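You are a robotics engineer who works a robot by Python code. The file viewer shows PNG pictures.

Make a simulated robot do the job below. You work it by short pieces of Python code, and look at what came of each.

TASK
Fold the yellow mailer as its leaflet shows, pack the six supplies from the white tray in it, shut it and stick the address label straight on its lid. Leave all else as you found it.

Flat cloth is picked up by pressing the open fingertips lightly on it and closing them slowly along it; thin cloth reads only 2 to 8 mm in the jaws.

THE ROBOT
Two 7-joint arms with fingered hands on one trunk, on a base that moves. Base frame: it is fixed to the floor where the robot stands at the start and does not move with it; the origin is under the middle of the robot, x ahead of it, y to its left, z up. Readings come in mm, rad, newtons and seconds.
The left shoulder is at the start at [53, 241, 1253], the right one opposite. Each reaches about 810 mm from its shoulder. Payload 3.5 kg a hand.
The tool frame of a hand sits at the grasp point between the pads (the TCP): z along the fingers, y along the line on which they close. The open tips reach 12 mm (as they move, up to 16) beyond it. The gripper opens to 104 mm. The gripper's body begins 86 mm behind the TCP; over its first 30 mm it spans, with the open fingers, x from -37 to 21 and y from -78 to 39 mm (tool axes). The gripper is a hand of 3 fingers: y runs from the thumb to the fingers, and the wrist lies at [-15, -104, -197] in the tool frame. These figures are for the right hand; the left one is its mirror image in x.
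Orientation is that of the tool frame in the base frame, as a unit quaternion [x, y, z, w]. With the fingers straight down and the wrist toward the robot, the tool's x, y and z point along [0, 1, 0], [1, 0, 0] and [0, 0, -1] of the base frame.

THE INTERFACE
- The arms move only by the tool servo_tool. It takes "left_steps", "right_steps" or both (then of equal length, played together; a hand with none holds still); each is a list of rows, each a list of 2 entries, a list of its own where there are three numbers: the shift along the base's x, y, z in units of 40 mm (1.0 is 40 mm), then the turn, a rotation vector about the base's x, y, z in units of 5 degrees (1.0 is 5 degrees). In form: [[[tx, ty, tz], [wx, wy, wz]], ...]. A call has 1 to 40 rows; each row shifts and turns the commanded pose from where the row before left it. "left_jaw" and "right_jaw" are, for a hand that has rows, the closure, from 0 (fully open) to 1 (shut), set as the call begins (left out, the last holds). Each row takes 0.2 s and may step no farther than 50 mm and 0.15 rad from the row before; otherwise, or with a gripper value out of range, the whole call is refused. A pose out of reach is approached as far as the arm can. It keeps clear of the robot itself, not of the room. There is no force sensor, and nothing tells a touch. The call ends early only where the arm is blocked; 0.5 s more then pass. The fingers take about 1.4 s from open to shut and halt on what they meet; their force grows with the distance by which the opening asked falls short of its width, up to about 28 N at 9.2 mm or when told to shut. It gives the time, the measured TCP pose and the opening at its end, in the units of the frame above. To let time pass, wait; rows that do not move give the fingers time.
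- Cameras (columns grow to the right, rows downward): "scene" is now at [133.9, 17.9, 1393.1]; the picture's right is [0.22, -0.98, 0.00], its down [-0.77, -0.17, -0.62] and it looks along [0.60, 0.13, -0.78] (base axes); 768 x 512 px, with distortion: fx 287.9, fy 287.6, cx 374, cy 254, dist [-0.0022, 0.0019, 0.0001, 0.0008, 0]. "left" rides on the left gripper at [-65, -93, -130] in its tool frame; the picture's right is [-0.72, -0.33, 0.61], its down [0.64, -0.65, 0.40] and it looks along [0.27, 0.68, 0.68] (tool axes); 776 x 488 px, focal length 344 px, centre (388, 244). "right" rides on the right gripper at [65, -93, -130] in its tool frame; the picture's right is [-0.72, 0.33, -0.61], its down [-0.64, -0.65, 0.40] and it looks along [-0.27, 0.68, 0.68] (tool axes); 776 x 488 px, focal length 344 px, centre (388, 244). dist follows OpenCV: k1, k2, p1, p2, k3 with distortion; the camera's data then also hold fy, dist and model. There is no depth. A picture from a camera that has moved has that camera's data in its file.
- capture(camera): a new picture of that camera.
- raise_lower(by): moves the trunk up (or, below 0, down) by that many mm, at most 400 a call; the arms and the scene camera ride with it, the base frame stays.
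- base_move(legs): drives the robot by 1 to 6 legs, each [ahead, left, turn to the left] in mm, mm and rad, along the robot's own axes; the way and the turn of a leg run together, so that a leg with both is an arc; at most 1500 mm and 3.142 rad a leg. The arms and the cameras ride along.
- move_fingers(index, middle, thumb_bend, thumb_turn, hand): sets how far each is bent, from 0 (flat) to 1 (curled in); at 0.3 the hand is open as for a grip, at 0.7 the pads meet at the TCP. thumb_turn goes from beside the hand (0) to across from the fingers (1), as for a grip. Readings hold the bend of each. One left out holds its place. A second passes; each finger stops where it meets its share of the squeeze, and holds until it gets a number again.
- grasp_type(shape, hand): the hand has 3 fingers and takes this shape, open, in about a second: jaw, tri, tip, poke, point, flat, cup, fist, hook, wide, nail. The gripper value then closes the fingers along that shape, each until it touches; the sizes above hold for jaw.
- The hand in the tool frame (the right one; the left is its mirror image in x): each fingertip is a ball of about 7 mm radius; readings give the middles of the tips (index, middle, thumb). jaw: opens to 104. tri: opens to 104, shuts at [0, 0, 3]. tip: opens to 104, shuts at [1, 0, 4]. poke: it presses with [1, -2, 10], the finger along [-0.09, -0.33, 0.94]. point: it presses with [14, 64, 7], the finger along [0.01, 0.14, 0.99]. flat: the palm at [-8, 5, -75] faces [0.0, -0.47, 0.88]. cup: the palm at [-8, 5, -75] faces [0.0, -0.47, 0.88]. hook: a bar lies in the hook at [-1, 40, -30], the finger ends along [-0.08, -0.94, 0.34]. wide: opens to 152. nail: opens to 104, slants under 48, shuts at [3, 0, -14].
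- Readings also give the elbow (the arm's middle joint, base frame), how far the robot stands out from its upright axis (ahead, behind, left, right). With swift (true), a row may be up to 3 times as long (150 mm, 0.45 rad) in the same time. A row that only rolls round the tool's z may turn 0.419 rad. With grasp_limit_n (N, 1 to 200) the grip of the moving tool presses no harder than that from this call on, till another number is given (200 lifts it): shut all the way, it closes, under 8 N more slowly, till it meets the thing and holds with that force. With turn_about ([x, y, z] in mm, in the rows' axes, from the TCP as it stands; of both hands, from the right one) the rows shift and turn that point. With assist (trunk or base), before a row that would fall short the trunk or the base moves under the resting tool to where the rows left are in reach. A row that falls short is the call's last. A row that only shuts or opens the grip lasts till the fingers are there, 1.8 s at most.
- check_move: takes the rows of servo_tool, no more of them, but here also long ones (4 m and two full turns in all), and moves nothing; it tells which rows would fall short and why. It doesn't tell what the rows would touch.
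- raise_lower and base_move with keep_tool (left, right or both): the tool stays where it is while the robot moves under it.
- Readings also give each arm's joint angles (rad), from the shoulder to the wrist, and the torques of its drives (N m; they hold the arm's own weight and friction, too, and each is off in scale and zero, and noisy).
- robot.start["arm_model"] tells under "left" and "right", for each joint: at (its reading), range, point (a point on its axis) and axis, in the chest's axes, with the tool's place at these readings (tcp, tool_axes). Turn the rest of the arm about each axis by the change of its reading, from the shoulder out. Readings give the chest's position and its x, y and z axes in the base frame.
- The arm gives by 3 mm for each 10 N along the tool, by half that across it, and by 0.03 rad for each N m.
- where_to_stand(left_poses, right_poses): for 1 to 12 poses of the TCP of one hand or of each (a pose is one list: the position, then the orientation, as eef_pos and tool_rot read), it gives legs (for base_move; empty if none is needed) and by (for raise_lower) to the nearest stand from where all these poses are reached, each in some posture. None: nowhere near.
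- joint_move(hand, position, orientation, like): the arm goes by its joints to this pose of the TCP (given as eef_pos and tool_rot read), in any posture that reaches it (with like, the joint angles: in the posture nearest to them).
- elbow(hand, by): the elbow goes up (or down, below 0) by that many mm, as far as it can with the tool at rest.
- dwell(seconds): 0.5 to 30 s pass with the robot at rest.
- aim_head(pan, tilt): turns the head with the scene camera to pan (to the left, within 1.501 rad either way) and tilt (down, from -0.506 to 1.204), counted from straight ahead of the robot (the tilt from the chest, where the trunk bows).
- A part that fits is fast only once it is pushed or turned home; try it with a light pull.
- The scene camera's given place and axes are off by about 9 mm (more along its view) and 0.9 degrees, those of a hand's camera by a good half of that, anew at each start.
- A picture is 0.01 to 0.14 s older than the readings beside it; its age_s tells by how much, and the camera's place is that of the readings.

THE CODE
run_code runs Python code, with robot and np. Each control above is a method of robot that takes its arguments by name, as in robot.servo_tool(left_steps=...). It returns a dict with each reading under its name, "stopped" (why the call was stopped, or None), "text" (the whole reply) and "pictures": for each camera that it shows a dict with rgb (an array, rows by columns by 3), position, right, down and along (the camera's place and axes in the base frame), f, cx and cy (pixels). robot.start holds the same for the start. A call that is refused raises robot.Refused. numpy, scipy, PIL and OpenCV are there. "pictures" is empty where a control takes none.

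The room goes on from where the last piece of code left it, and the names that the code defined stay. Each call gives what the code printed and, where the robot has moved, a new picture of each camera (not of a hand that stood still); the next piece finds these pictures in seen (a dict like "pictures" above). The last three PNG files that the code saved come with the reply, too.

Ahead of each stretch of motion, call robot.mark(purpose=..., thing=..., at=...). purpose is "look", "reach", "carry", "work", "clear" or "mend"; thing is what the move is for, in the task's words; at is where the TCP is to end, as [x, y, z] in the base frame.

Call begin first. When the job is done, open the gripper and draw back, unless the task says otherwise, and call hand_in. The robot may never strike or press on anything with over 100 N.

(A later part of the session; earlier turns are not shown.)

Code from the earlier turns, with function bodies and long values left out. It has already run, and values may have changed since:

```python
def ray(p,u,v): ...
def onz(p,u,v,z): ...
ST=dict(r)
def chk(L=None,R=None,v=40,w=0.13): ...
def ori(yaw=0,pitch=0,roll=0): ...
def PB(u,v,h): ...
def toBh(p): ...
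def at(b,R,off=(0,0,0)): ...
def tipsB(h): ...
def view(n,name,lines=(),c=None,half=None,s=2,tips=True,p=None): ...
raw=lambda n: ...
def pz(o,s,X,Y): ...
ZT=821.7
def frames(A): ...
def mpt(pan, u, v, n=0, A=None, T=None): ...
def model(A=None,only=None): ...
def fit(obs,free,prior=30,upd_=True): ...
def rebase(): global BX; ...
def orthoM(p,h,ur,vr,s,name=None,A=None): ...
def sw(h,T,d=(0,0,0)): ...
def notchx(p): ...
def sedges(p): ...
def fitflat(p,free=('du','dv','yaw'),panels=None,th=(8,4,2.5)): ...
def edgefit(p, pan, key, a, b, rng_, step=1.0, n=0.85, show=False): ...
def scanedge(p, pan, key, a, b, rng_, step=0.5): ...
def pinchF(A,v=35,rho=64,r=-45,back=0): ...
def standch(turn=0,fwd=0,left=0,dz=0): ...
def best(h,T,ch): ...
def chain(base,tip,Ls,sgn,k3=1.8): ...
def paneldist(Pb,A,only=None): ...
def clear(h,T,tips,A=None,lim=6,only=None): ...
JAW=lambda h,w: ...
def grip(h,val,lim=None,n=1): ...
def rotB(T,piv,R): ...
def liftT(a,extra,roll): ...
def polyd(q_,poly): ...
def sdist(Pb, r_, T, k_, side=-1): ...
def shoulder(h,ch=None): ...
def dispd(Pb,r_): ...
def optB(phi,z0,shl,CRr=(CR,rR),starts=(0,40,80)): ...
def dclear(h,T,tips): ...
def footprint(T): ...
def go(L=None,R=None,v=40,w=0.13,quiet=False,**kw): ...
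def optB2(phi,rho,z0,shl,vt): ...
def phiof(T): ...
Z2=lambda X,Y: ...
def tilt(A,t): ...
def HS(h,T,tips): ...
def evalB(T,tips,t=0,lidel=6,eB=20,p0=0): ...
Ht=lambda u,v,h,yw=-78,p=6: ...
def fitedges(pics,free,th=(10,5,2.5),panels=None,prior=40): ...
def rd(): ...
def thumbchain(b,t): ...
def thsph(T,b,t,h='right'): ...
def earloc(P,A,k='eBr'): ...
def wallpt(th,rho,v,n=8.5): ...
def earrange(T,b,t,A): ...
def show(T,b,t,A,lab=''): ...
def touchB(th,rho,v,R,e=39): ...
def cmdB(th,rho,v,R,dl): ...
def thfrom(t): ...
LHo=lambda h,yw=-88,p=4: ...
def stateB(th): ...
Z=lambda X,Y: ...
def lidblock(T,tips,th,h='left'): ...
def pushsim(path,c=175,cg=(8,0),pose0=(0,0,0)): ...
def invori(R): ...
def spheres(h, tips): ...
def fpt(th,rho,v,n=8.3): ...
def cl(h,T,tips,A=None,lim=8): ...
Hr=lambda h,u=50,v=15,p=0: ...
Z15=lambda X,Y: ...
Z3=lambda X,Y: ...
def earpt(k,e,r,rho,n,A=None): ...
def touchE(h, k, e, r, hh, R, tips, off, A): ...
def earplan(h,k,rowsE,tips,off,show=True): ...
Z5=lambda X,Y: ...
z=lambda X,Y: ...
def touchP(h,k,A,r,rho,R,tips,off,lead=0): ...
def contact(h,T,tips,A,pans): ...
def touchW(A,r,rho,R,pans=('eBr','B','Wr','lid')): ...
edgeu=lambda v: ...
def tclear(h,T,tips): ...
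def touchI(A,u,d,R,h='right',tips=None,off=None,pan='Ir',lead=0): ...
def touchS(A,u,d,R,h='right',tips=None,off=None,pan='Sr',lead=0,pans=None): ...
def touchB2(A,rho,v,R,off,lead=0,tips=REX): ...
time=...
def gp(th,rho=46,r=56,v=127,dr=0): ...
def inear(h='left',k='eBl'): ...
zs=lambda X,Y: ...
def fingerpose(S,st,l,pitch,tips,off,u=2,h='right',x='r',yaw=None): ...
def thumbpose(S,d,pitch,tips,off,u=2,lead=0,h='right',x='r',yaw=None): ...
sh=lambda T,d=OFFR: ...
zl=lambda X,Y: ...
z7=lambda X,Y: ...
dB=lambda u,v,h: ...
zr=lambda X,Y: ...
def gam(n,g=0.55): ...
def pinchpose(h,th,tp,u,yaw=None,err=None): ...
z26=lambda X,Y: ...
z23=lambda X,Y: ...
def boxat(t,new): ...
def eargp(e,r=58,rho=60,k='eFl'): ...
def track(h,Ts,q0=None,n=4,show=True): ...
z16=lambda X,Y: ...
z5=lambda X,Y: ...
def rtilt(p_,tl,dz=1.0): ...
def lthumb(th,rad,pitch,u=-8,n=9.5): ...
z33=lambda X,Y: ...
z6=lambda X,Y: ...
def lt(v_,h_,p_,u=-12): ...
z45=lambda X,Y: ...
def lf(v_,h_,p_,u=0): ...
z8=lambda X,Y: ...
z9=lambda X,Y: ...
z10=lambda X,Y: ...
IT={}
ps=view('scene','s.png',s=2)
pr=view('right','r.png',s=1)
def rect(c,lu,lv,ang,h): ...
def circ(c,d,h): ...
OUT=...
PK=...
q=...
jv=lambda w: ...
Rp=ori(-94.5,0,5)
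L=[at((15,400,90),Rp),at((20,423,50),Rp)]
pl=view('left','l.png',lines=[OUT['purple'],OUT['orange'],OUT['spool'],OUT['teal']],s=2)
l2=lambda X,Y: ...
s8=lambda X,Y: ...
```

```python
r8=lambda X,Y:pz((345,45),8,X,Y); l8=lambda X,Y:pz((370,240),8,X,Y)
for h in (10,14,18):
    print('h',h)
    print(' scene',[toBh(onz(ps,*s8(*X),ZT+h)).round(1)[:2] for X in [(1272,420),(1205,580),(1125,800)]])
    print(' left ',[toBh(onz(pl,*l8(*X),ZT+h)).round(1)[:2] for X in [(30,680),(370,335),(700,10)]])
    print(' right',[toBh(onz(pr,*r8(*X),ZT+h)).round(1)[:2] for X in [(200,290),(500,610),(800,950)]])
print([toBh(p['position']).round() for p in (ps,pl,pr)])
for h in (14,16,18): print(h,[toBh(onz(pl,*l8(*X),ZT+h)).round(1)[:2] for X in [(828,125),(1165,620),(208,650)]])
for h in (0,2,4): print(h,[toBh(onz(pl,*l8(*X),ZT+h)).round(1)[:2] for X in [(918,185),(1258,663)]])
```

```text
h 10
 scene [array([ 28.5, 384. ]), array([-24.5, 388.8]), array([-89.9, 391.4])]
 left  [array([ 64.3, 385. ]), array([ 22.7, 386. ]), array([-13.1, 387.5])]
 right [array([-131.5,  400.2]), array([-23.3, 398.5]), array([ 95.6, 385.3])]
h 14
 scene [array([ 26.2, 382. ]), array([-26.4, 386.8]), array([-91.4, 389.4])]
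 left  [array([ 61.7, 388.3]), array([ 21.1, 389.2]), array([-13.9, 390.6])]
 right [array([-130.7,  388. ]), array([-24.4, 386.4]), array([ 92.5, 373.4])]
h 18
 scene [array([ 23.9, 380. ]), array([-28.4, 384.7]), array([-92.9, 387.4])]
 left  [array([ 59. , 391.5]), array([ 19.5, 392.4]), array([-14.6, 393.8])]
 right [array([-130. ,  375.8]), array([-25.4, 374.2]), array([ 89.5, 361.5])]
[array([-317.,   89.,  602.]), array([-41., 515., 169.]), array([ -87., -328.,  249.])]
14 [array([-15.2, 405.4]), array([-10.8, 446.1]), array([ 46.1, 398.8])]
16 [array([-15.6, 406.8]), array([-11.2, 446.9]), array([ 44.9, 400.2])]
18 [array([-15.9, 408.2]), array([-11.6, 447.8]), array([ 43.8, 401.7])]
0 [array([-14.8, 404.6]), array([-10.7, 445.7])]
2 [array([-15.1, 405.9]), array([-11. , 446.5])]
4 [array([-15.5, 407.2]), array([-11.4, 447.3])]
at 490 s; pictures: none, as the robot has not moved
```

```python
IT['purple']=np.array([17.1,423.4]); IT['spool']=np.array([101,440.]); IT['teal']=np.array([-99.,470.5]); IT['orange']=np.array([-10.,539.])
Rs=ori(-55,0,4)
robot.mark(purpose='reach',thing='ribbon spool',at=[float(x) for x in PB(101,440,16)])
L=[at((95,439,52),Rs),at((101,440,36),Rs),at((101,440,16),Rs)]
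chk(L=L); go(L=L,v=[30,16,10],left_jaw=jv(74)); time.sleep(0.3)
pl=view('left','l.png',lines=[circ(IT['spool'],57,22)],s=2); print(tipsB('left'))
```

```text
every row is in reach
left fingertips at the last pose, as now bent (base frame): [[735.0, 554.0, 834.0], [752.0, 558.0, 835.0], [722.0, 622.0, 836.0]]
left [730.5 589.  837.7] err [-1.3  0.4  0. ] rot err [ 0.4 -0.1 -0.1] w 73.8 q [0.703, 0.565, -0.426, 0.915, -1.868, 1.103, 1.899]
[[120.6 400.   11.4]
 [133.9 410.7  12.8]
 [ 74.5 477.3  13. ]]
at 492 s; pictures: scene, left, l.png
```

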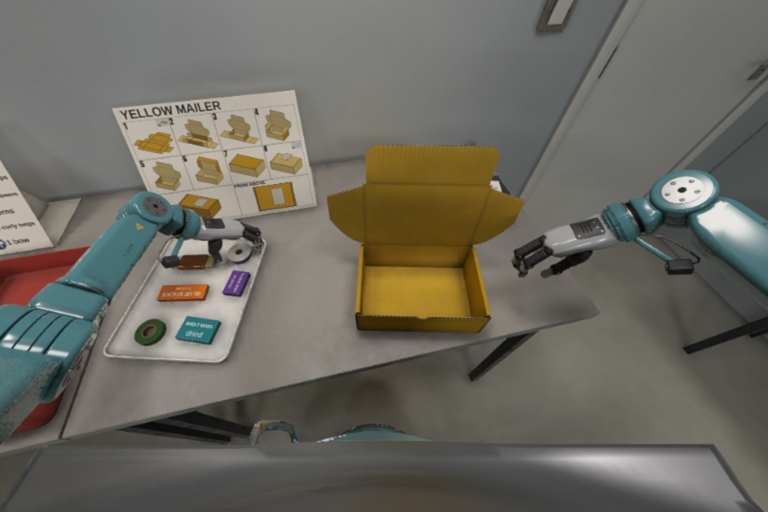

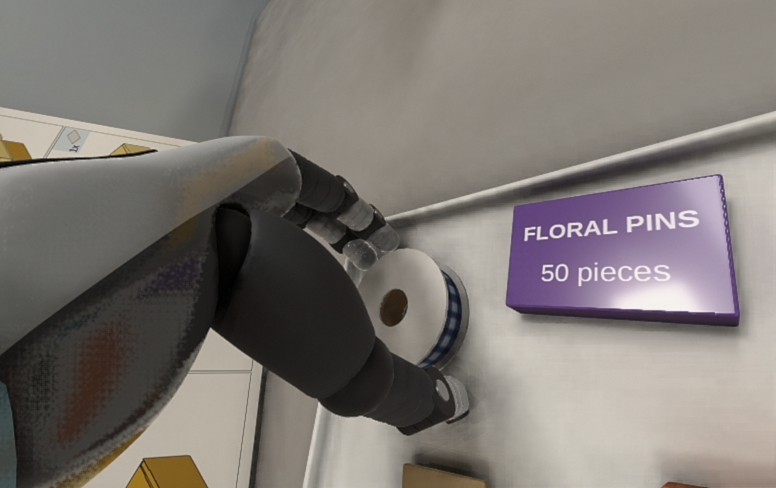

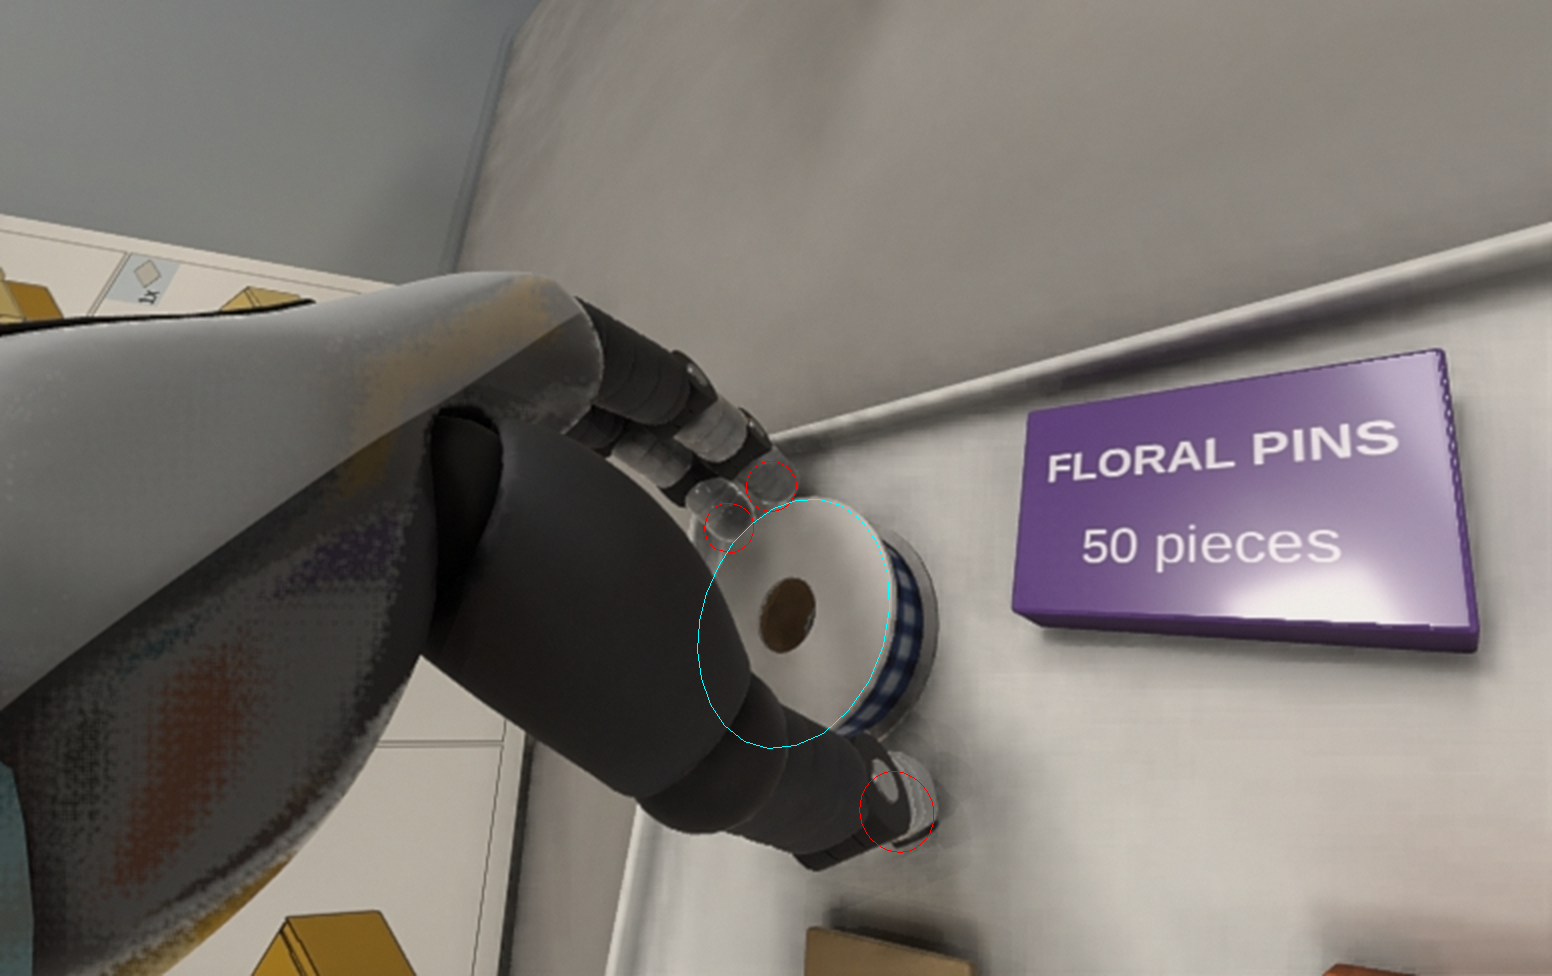

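```python
pl_b=pl
for h in (14,16,18): print(h,[toBh(onz(pl_b,*l2(*X),ZT+h)).round(1)[:2] for X in [(1444,349),(1470,628),(1030,412),(1012,608)]])
o=grip('left',1.0,10); print(tipsB('left'))
robot.mark(purpose='carry',thing='ribbon spool',at=[float(x) for x in PB(32,44,15.5)])
Rs2=ori(-80,0,4)
L=[at((100,438,40),Rs),at((85,400,90),ori(-60,0,4)),at((45,250,135),ori(-72,0,4)),at((28,110,138),Rs2),at((30,55,120),Rs2),at((32,44,85),Rs2),at((32,44,30),Rs2),at((32,44,15.5),Rs2)]
chk(L=L)
for T in L[2:]: print(toBh(T[0]),cl('left',T,JAW('left',57),lim=20))
```

```text
14 [array([-15.6, 405.1]), array([-10.6, 445.8]), array([ 45.9, 398.4]), array([ 50.4, 439.4])]
16 [array([-15.4, 406.2]), array([-10.5, 446.2]), array([ 45.1, 399.6]), array([ 49.5, 439.9])]
18 [array([-15.2, 407.3]), array([-10.4, 446.6]), array([ 44.2, 400.8]), array([ 48.6, 440.5])]
left width 50.4 [0.51, 0.51, 0.51, 1.0] None
[[112.9 411.2  11.6]
 [126.9 420.5  12.4]
 [ 80.1 467.5  13.3]]
every row is in reach
left fingertips at the last pose, as now bent (base frame): [[523.0, 208.0, 833.0], [540.0, 205.0, 835.0], [540.0, 272.0, 835.0]]
[ 45. 250. 135.] {}
[ 28. 110. 138.] {}
[ 30.  55. 120.] {}
[32. 44. 85.] {}
[32. 44. 30.] {'floor': ('idx3', 15.6)}
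[32.  44.  15.5] {'floor': ('idx3', 1.1)}
at 494 s; pictures: scene, left
```

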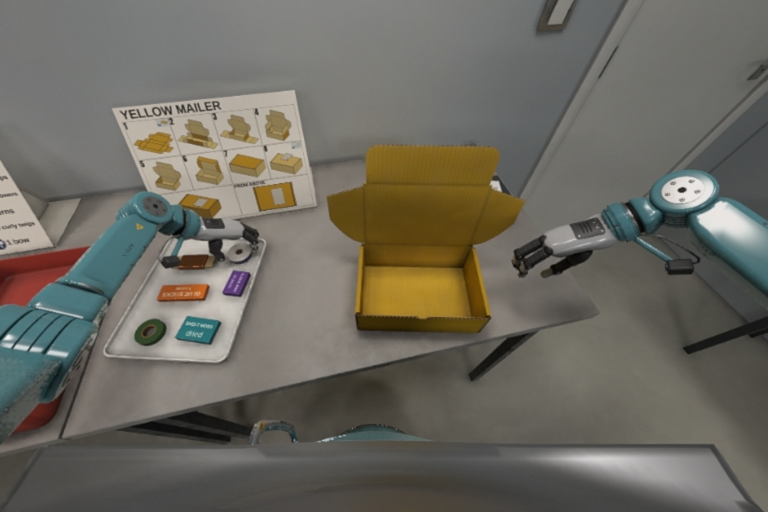

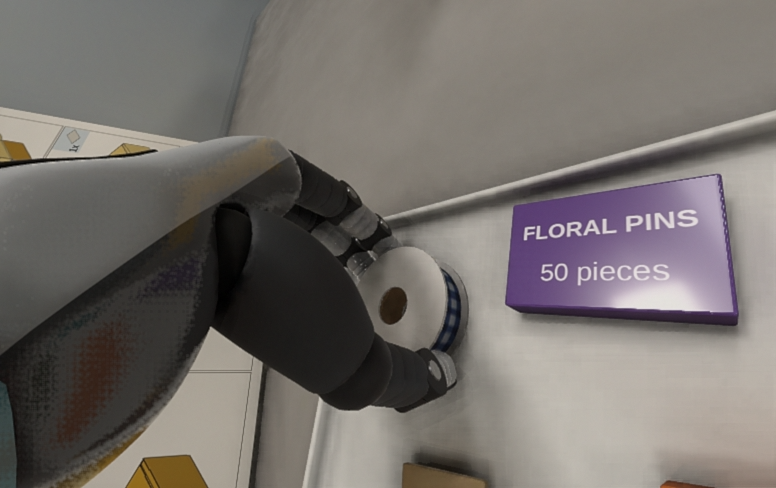

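```python
go(L=L,v=[14,30,40,40,30,25,22,8]); time.sleep(0.3); print(tipsB('left'))
```

```text
left [534.3 239.5 837.7] err [0.3 0.8 0.5] rot err [ 0.4 -0.3  0.3] w 49.9 q [0.719, 0.035, -0.88, 1.152, -2.258, 1.049, 2.354]
[[32.2 12.9 11.6]
 [48.8 15.5 12.4]
 [25.8 77.7 13.2]]
at 499 s; pictures: scene, left
```

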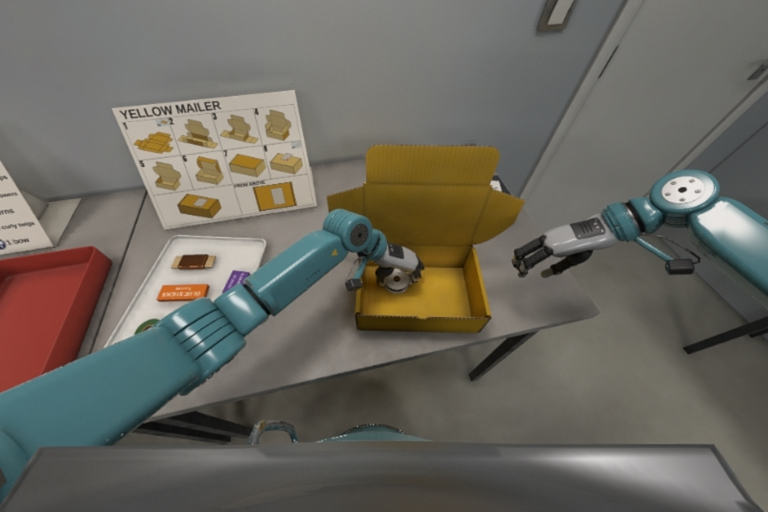

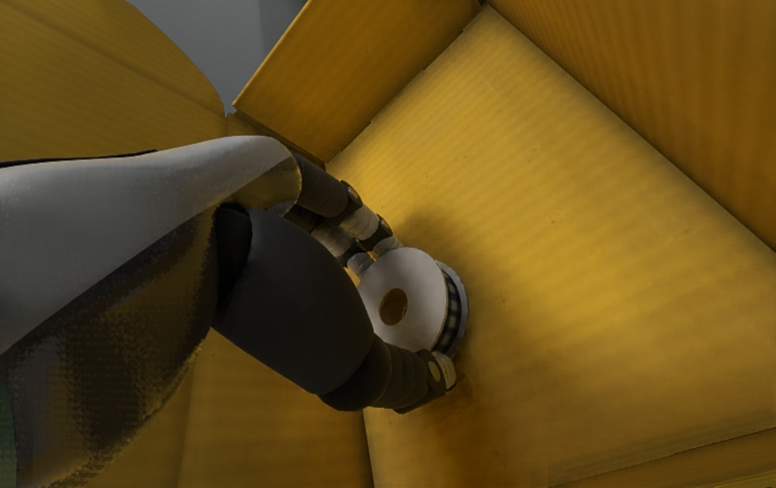

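```python
IT['teal']=np.array([-98.3,470.8])
robot.mark(purpose='clear',thing='ribbon spool',at=[float(x) for x in PB(28,50,110)])
grip('left',jv(68),10)
go(L=[at((32,44,45),Rs2),at((26,52,110),Rs2)],v=[20,35],quiet=True)
Rt=ori(-97,0,0)
robot.mark(purpose='reach',thing='teal box of sheet moss',at=[float(x) for x in PB(*IT['teal'],15.5)])
L=[at((10,110,132),ori(-84,0,3)),at((-40,270,125),ori(-92,0,1)),at((-92,450,70),Rt),at((*IT['teal'],42),Rt)]
chk(L=L+[at((*IT['teal'],15.5),Rt)]); go(L=L,v=[40,45,40,20],left_jaw=jv(90)); time.sleep(0.3)
pl=view('left','l.png',lines=[rect(IT['teal'],48,73,-7,18),circ(IT['ring'],56,16)],s=2); print(tipsB('left'))
```

```text
left width 67.3 [0.44, 0.44, 0.45, 1.0] None
every row is in reach
left fingertips at the last pose, as now bent (base frame): [[530.0, 650.0, 834.0], [546.0, 643.0, 834.0], [574.0, 721.0, 836.0]]
left [553.  685.8 863.9] err [-1.4  1.3  0.2] rot err [ 0.1 -0.5 -0. ] w 90.3 q [0.271, 0.988, -0.377, 1.48, -1.487, 1.449, 1.447]
[[-113.7  421.2   37.6]
 [ -95.8  417.9   38.1]
 [ -93.8  524.3   39.3]]
at 505 s; pictures: scene, left, l.png
```

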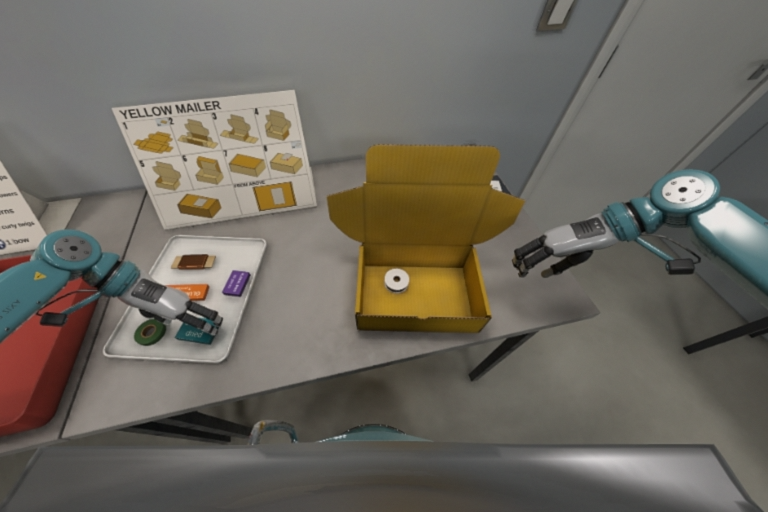

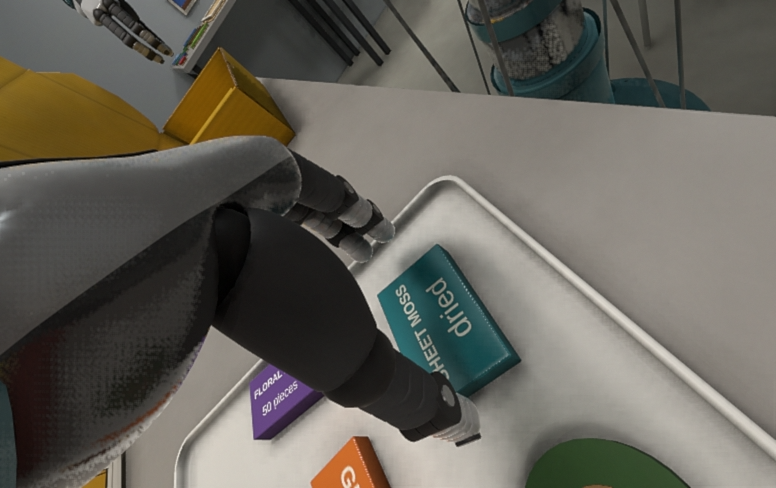

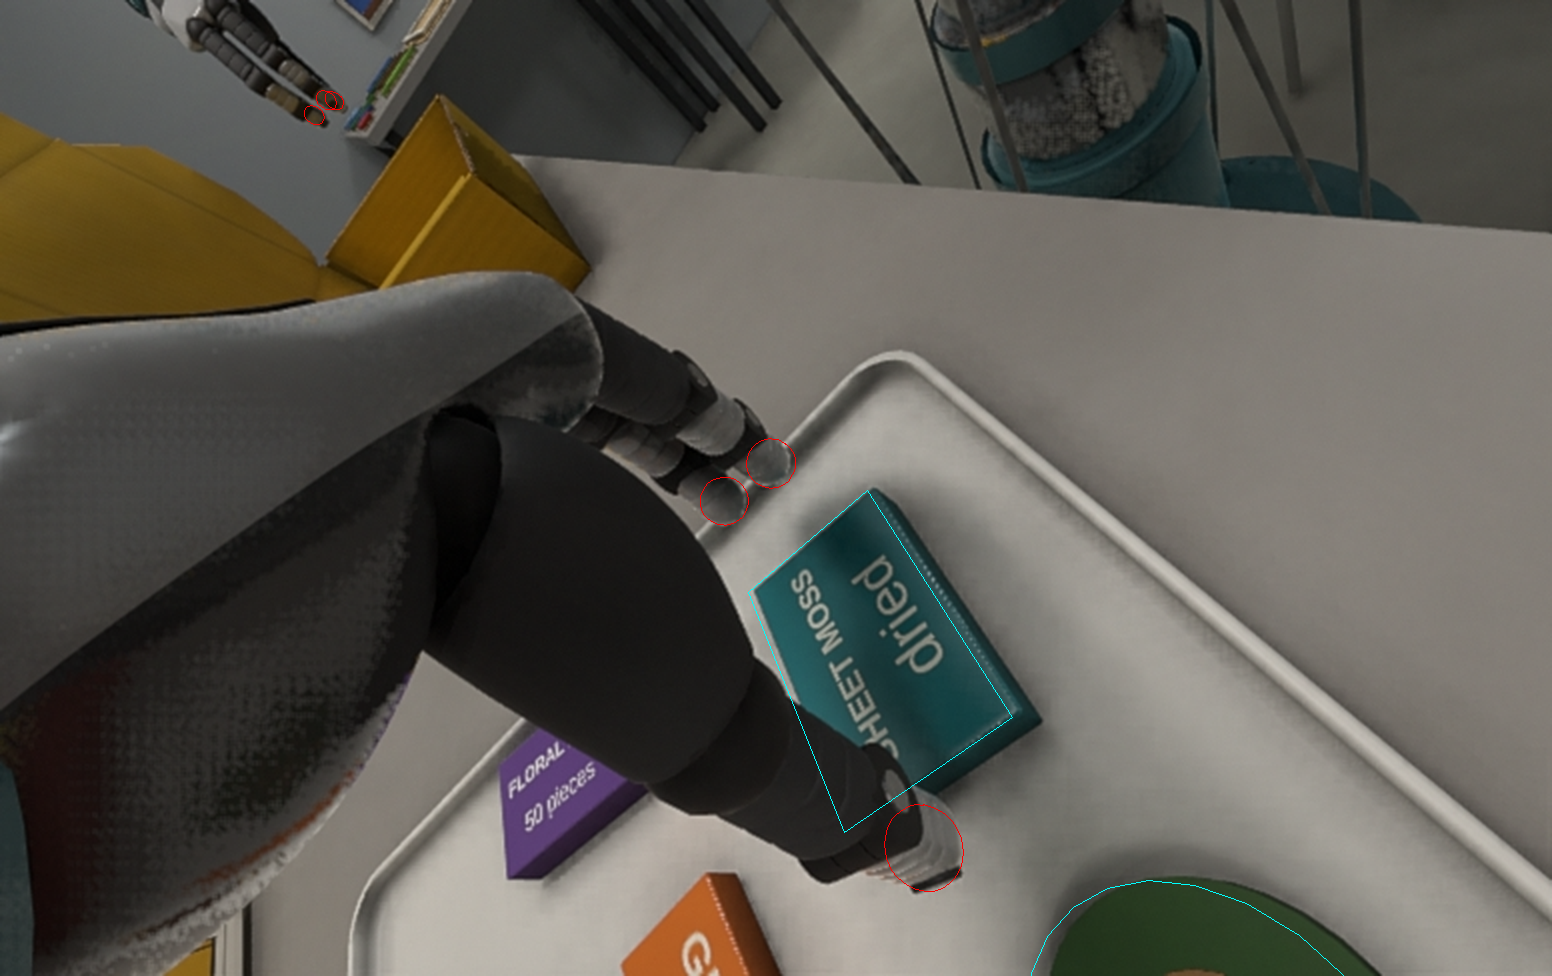

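```python
pl_t=pl
go(L=[at((-98.5,470.3,15.5),Rt)],v=10,quiet=True)
o=grip('left',1.0,10)
assert 64<o['left_width']<76
robot.mark(purpose='carry',thing='teal box of sheet moss',at=[float(x) for x in PB(-30,39,14.8)])
R9=ori(-90,0,0)
L=[at((-98,469,40),Rt),at((-88,420,90),Rt),at((-55,250,132),ori(-93,0,0)),at((-32,100,135),R9),at((-30,48,118),R9),at((-30,39,85),R9),at((-30,39,30),R9),at((-30,39,14.8),R9)]
chk(L=L); print(cl('left',L[-1],JAW('left',84),lim=20),cl('left',L[-3],JAW('left',84),lim=20))
go(L=L,v=[14,30,40,40,30,25,22,8]); time.sleep(0.3); print(tipsB('left'))
```

```text
left width 70.1 [0.43, 0.43, 0.43, 0.99] None
every row is in reach
left fingertips at the last pose, as now bent (base frame): [[454.0, 217.0, 834.0], [470.0, 212.0, 835.0], [488.0, 296.0, 835.0]]
{'floor': ('idx3', 0.8)} {}
left [473.  254.6 836.5] err [-0.9 -0.2  0. ] rot err [ 0.3 -0.4  0.1] w 68.7 q [0.658, 0.087, -0.932, 1.304, -2.171, 1.157, 2.299]
[[-35.7  -2.   10.1]
 [-20.9  -3.2  10.8]
 [-31.9  82.5  12.4]]
at 512 s; pictures: scene, left
```

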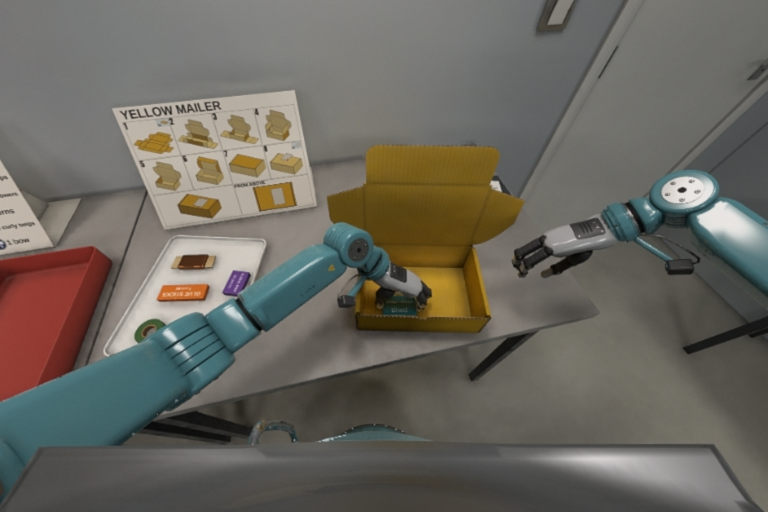

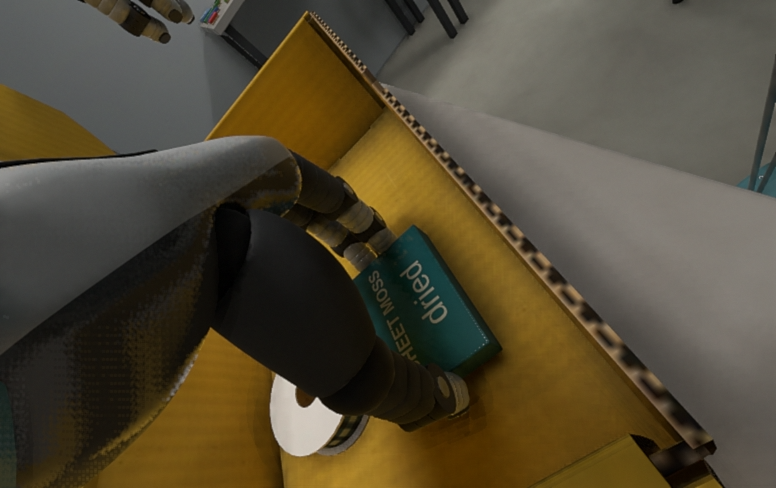

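```python
IT['purple']=np.array([17.4,422.6])
robot.mark(purpose='clear',thing='teal box of sheet moss',at=[float(x) for x in PB(-28,45,110)])
grip('left',jv(84),10)
go(L=[at((-30,39,45),R9),at((-28,45,110),R9)],v=[20,35],quiet=True)
Rp=ori(-6.3,0,0)
L=[at((-20,110,132),ori(-78,0,0)),at((0,280,125),ori(-42,0,0)),at((15,405,70),ori(-12,0,0)),at((*IT['purple'],40),Rp)]
chk(L=L+[at((*IT['purple'],15),Rp)]); track('left',L)
```

```text
left width 83.4 [0.38, 0.38, 0.38, 0.98] None
every row is in reach
left fingertips at the last pose, as now bent (base frame): [[688.0, 574.0, 834.0], [696.0, 589.0, 834.0], [602.0, 622.0, 836.0]]
   [-20. 110. 132.] [ 0.7   0.31 -0.79  1.76 -2.15  1.38  2.68] e 0.0 margin 0.32 elbow [-213.  406.  244.]
   [  0. 280. 125.] [ 0.3   0.29 -0.13  1.99 -2.49  1.57  2.74] e 0.0 margin 0.26 elbow [-310.  411.  192.]
   [ 15. 405.  70.] [ 0.18  0.14  0.24  1.87 -2.76  1.42  2.74] e 0.0 margin 0.1 elbow [-340.  377.  175.]
   [ 17. 423.  40.] [ 0.17  0.09  0.29  1.78 -2.83  1.31  2.73] e 0.0 margin 0.04 elbow [-343.  364.  173.]
at 515 s; pictures: scene, left
```

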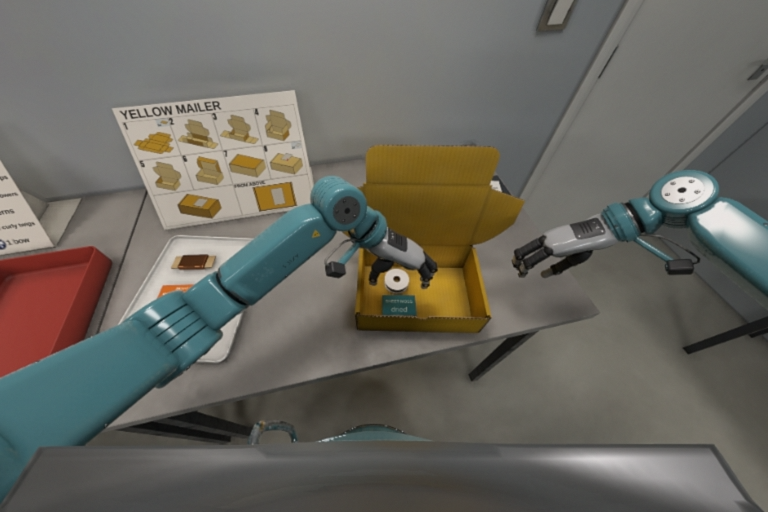

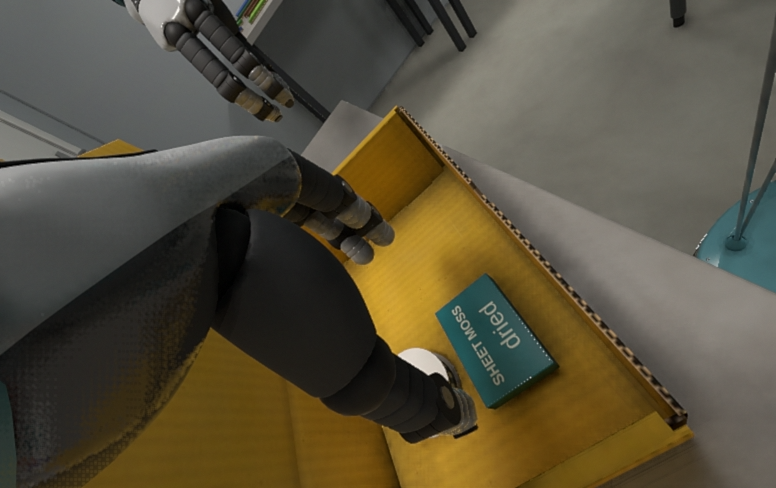

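```python
Rp=ori(-6.3,0,-4)
L=[at((-20,110,132),ori(-78,0,0)),at((0,280,125),ori(-42,0,-2)),at((15,405,70),ori(-12,0,-4)),at((*IT['purple'],40),Rp)]
robot.mark(purpose='reach',thing='purple box of floral pins',at=[float(x) for x in PB(*IT['purple'],15)])
chk(L=L+[at((*IT['purple'],15),Rp)]); go(L=L,v=[40,45,40,20],left_jaw=jv(78)); time.sleep(0.3)
pl=view('left','l.png',lines=[rect(IT['purple'],61,40.5,-6.3,15),rect(IT['orange'],36,103,4,16),rect(IT['wire'],36,62,3,14),circ(IT['ring'],56,16)],s=2); print(tipsB('left'))
```

```text
every row is in reach
left fingertips at the last pose, as now bent (base frame): [[688.0, 573.0, 834.0], [695.0, 589.0, 833.0], [602.0, 622.0, 836.0]]
left [646.4 602.3 863.7] err [-0.8  2.1  2. ] rot err [0.3 0.3 0.1] w 76.6 q [0.138, 0.325, 0.129, 1.758, -2.634, 1.243, 2.958]
[[ 61.9 413.2  37.6]
 [ 63.2 429.6  36.2]
 [-30.7 429.   39. ]]
at 518 s; pictures: scene, left, l.png
```

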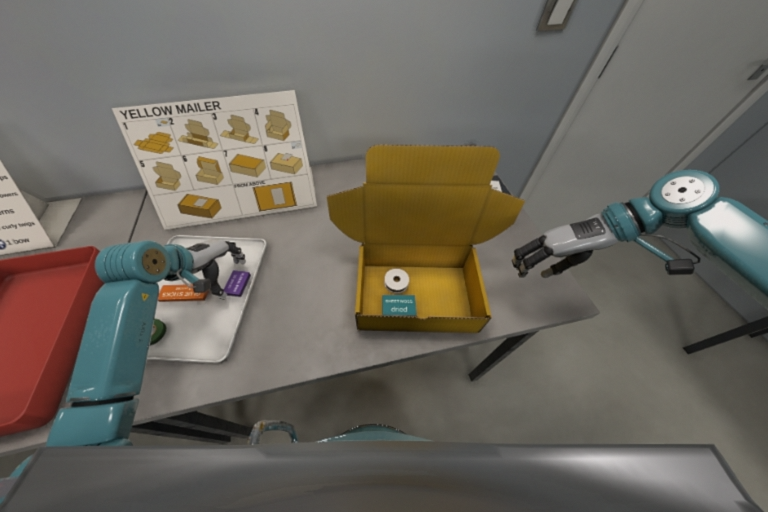

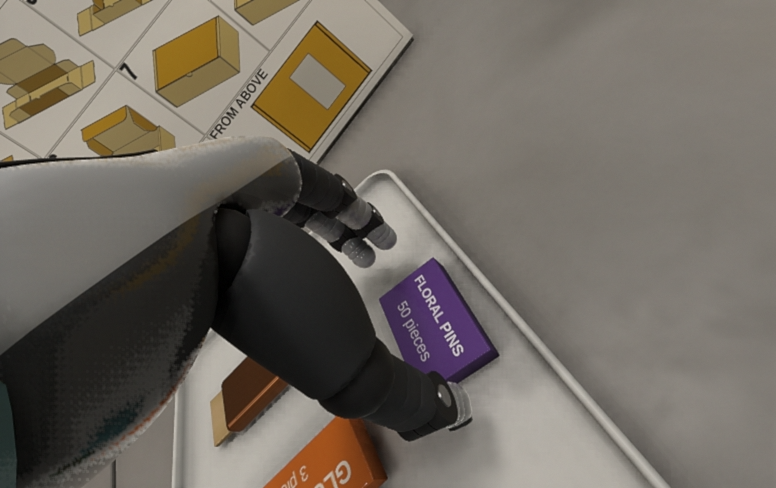

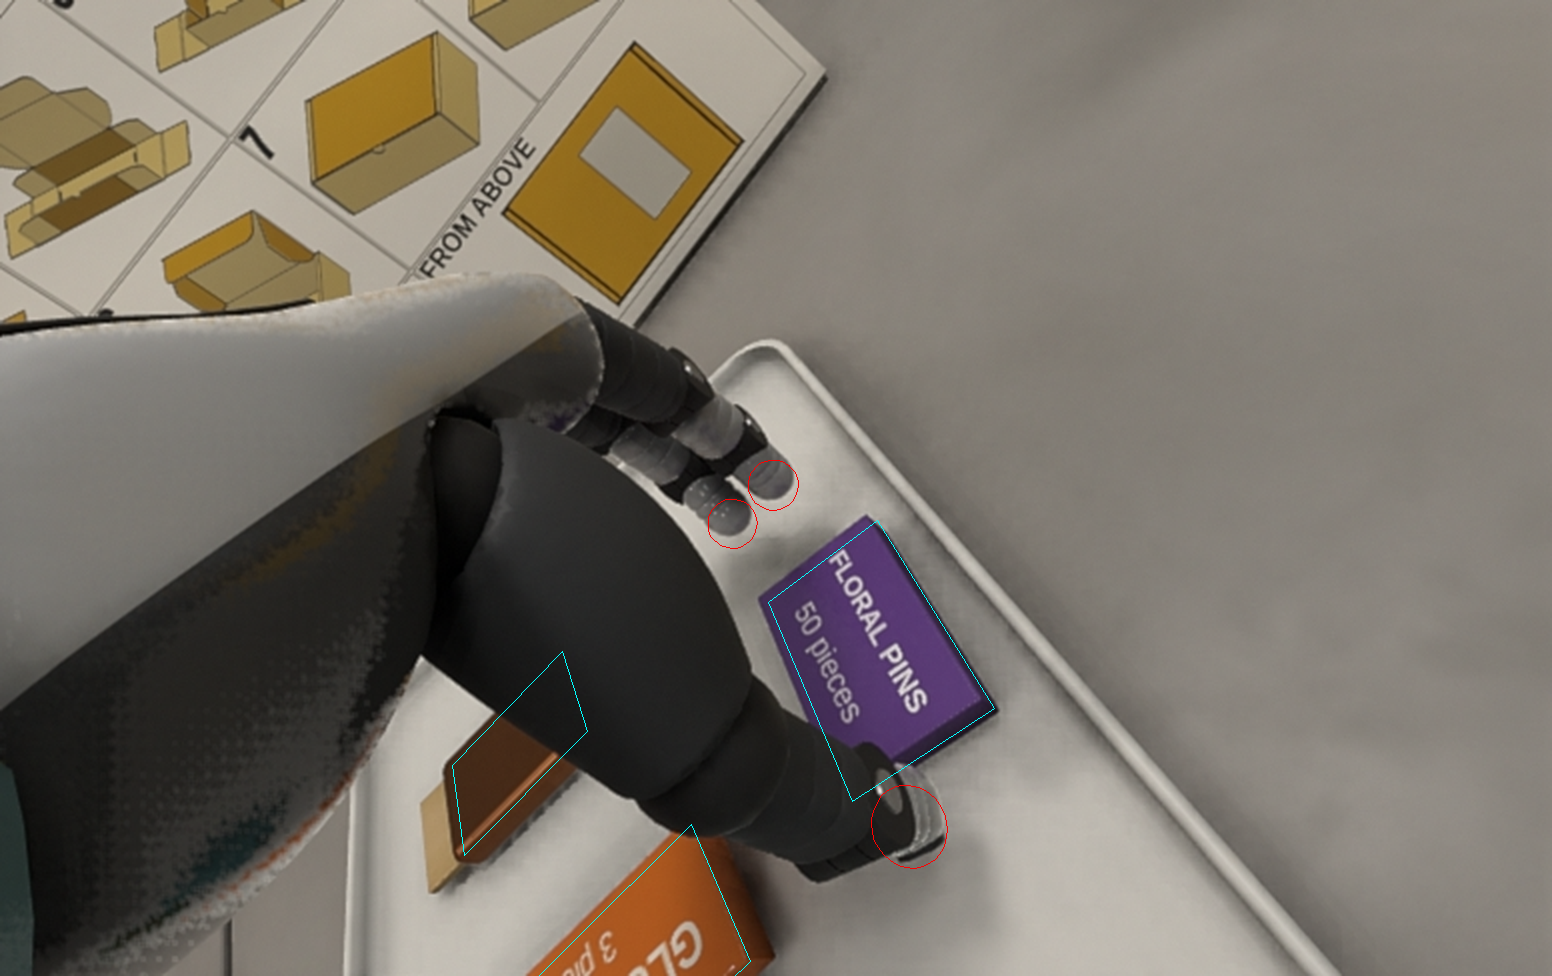

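```python
pl_p=pl
go(L=[at((20.5,421.5,14.3),Rp)],v=10); print(tipsB('left'))
o=grip('left',1.0,10)
assert 53<o['left_width']<66
R9=ori(-90,0,-4)
robot.mark(purpose='carry',thing='purple box of floral pins',at=[float(x) for x in PB(-30,40,30)])
L=[at((19,420,40),Rp),at((14,380,90),ori(-18,0,-4)),at((-10,240,132),ori(-55,0,-4)),at((-28,100,135),ori(-85,0,-4)),at((-30,48,118),R9),at((-30,40,85),R9),at((-30,40,45),R9)]
chk(L=L); print(cl('left',L[-1],JAW('left',76),lim=20),cl('left',L[3],JAW('left',76),lim=20))
go(L=L,v=[14,30,40,40,30,25,20]); time.sleep(0.3); print(tipsB('left'))
pl=view('left','l.png',s=2)
```

```text
left [650.1 597.8 838.3] err [ 0.3 -0.4  2.3] rot err [0.3 0.3 0.1] w 76.6 q [0.141, 0.304, 0.115, 1.674, -2.644, 1.164, 2.922]
[[ 66.9 410.1  12.2]
 [ 68.2 426.6  10.8]
 [-25.7 426.   13.6]]
left width 57.2 [0.48, 0.48, 0.48, 1.0] None
every row is in reach
left fingertips at the last pose, as now bent (base frame): [[456.0, 225.0, 864.0], [472.0, 218.0, 863.0], [486.0, 290.0, 865.0]]
{} {}
left [472.9 254.7 869. ] err [-1.4 -1.   2.3] rot err [ 0.4 -0.3 -0.1] w 56.0 q [0.653, 0.03, -0.799, 1.325, -2.199, 1.335, 2.307]
[[-37.2   2.6  43. ]
 [-20.3   3.1  42.1]
 [-30.   75.7  44.5]]
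at 525 s; pictures: scene, left, l.png
```

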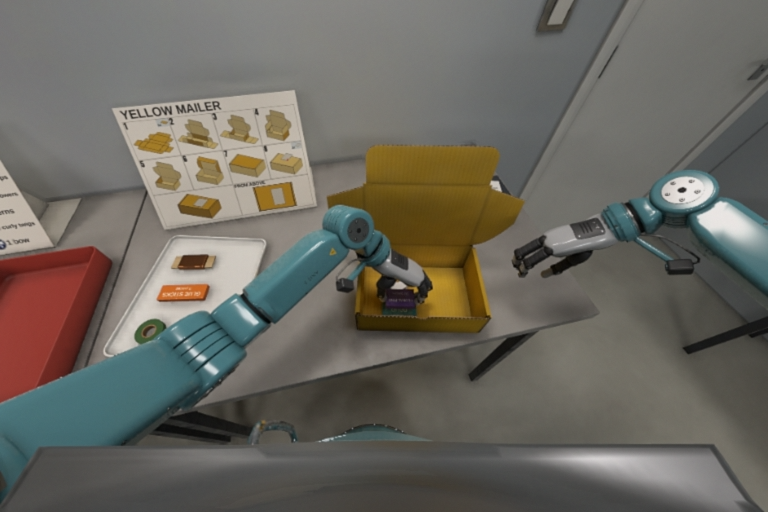

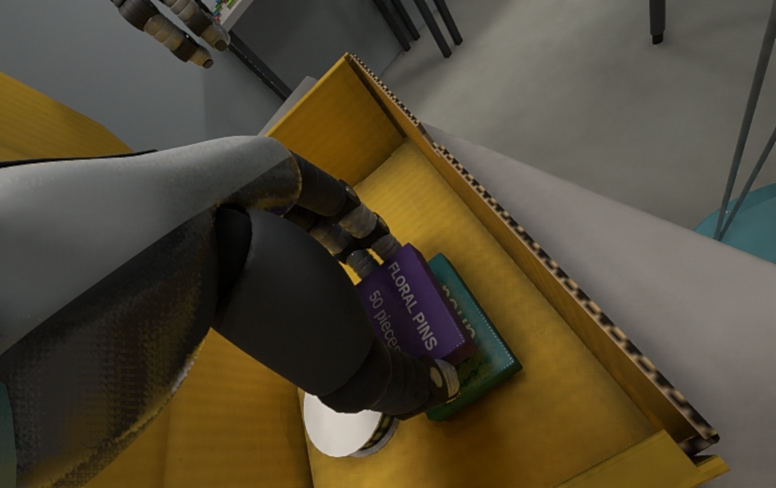

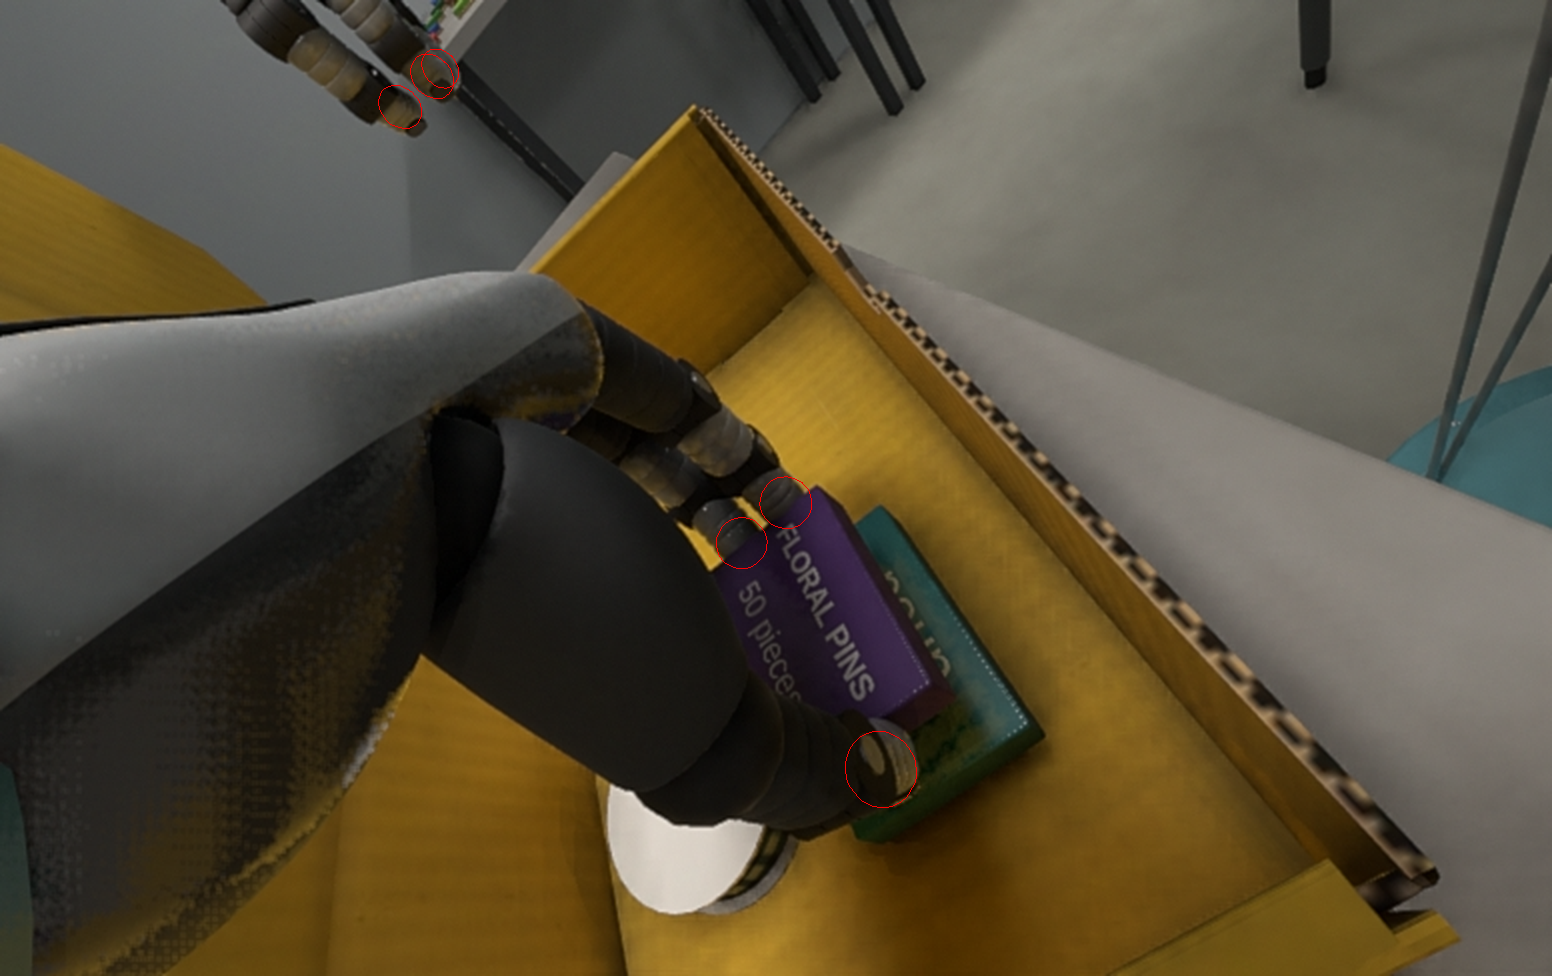

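```python
def vh(p,top,bot,h0):
    b=onz(p,*bot,ZT+h0); o,d=ray(p,*top); t=((b-o)[:2]@d[:2])/(d[:2]@d[:2]); return toBh(o+t*d).round(1),toBh(b).round(1)
print('teal',vh(pl_t,l2(1018,712),l2(1042,720),3)); print('teal',vh(pl,l2(1029,731),l2(1044,735),2))
print('purple',vh(pl_b,l2(1012,608),l2(1038,626),3),vh(pl_p,l2(982,698),l2(998,709),3))
print('orange',vh(pl_p,l2(752,960),l2(775,955),3))
view('right','r.png',c=(415,115),half=(70,70),s=8,p=pr,tips=False,lines=[rect(IT['teal'],48,73,-7,3),rect(IT['teal'],48,73,-7,19),rect(IT['orange'],36,103,4,3),rect(IT['orange'],36,103,4,19)])
```

```text
teal (array([-119.1,  509.4,   16.8]), array([-119.7,  509.1,    3. ]))
teal (array([-54.1,  74.8,  11.9]), array([-55.1,  74.3,   2. ]))
purple (array([ 49.6, 439.8,  15.7]), array([ 50. , 440.4,   3. ])) (array([-11.2, 406.6,  14.1]), array([-11.2, 406.7,   3. ]))
orange (array([-23.2, 487.9,  12.7]), array([-22.6, 487.6,   3. ]))
at 525 s; pictures: r.png
```

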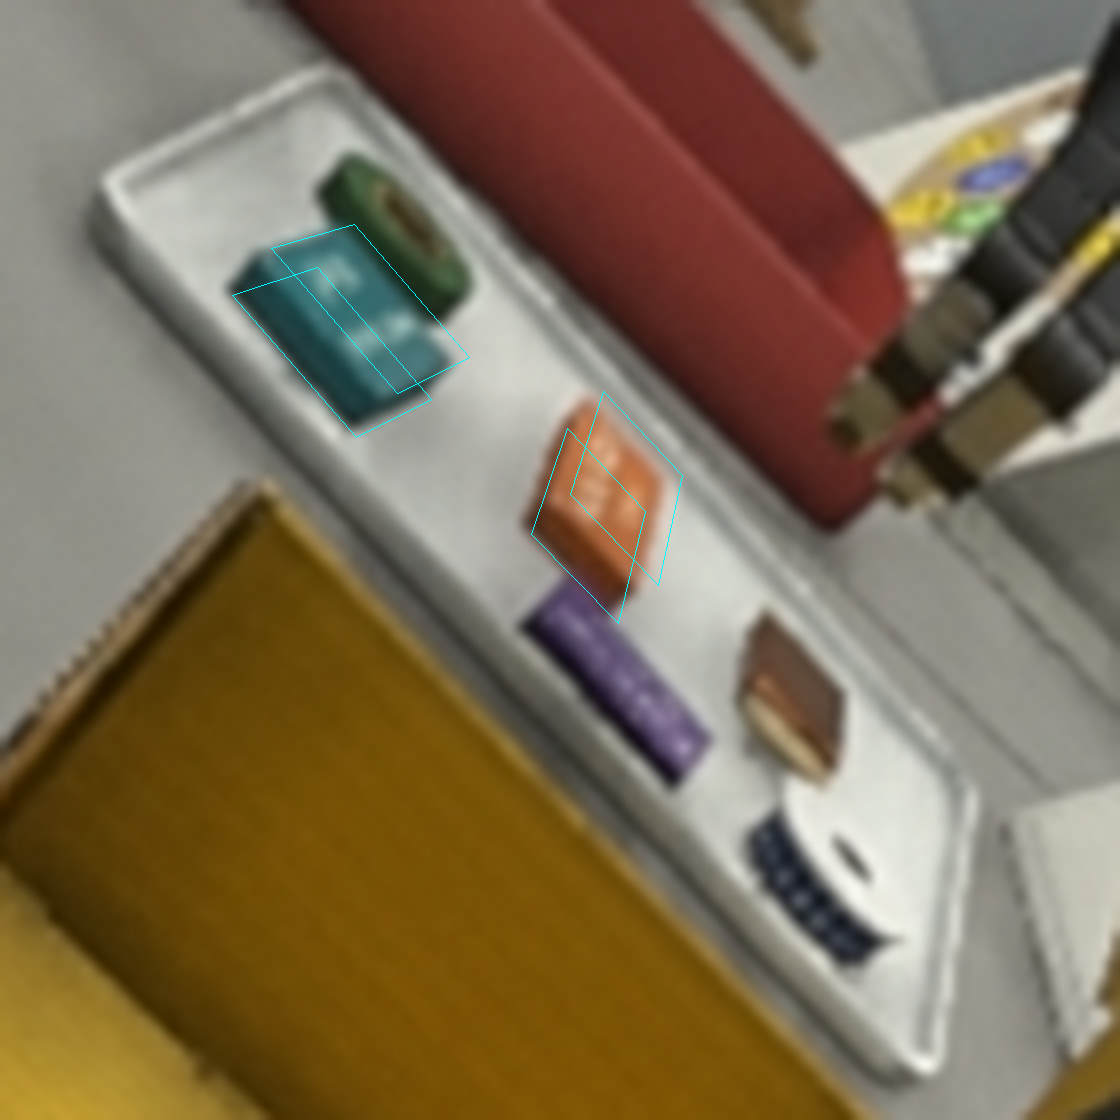

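```python
go(L=[at((-29,40,27),R9)],v=8)
robot.mark(purpose='clear',thing='purple box of floral pins',at=[float(x) for x in PB(-28,45,110)])
grip('left',jv(74),10)
go(L=[at((-29,40,55),R9),at((-28,45,110),R9)],v=[20,35],quiet=True)
IT['orange']=np.array([-8.,539.])
Ro=ori(3.5,0,-4)
L=[at((-20,110,132),ori(-80,0,-4)),at((-12,320,130),ori(-42,0,-4)),at((-8,515,70),ori(-3,0,-4)),at((*IT['orange'],40),Ro)]
robot.mark(purpose='reach',thing='orange box of glue sticks',at=[float(x) for x in PB(*IT['orange'],15)])
o=chk(L=L+[at((*IT['orange'],15),Ro)]); assert 'every row' in o['text']
go(L=L,v=[40,45,40,20],left_jaw=jv(54)); time.sleep(0.3)
pl=view('left','l.png',lines=[rect(IT['orange'],36,103,3.5,15.5),rect(IT['wire'],36,62,3,14),circ(IT['ring'],56,16)],s=2); print(tipsB('left'))
```

```text
left [474.7 254.8 850. ] err [-0.5 -0.6  1.3] rot err [ 0.4 -0.3 -0.1] w 56.0 q [0.646, 0.019, -0.805, 1.265, -2.197, 1.293, 2.264]
left width 73.8 [0.42, 0.42, 0.42, 0.99] None
every row is in reach
left fingertips at the last pose, as now bent (base frame): [[702.0, 700.0, 835.0], [707.0, 716.0, 834.0], [619.0, 731.0, 836.0]]
left [659.9 718.2 861.3] err [-2.4 -0.2 -0.4] rot err [0.2 0.6 0.1] w 53.6 q [0.077, 0.457, 0.326, 1.644, -2.496, 1.18, 2.915]
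[[ 24.3 533.9  35.9]
 [ 23.  551.   34.3]
 [-45.3 536.1  37.3]]
at 532 s; pictures: scene, left, l.png
```

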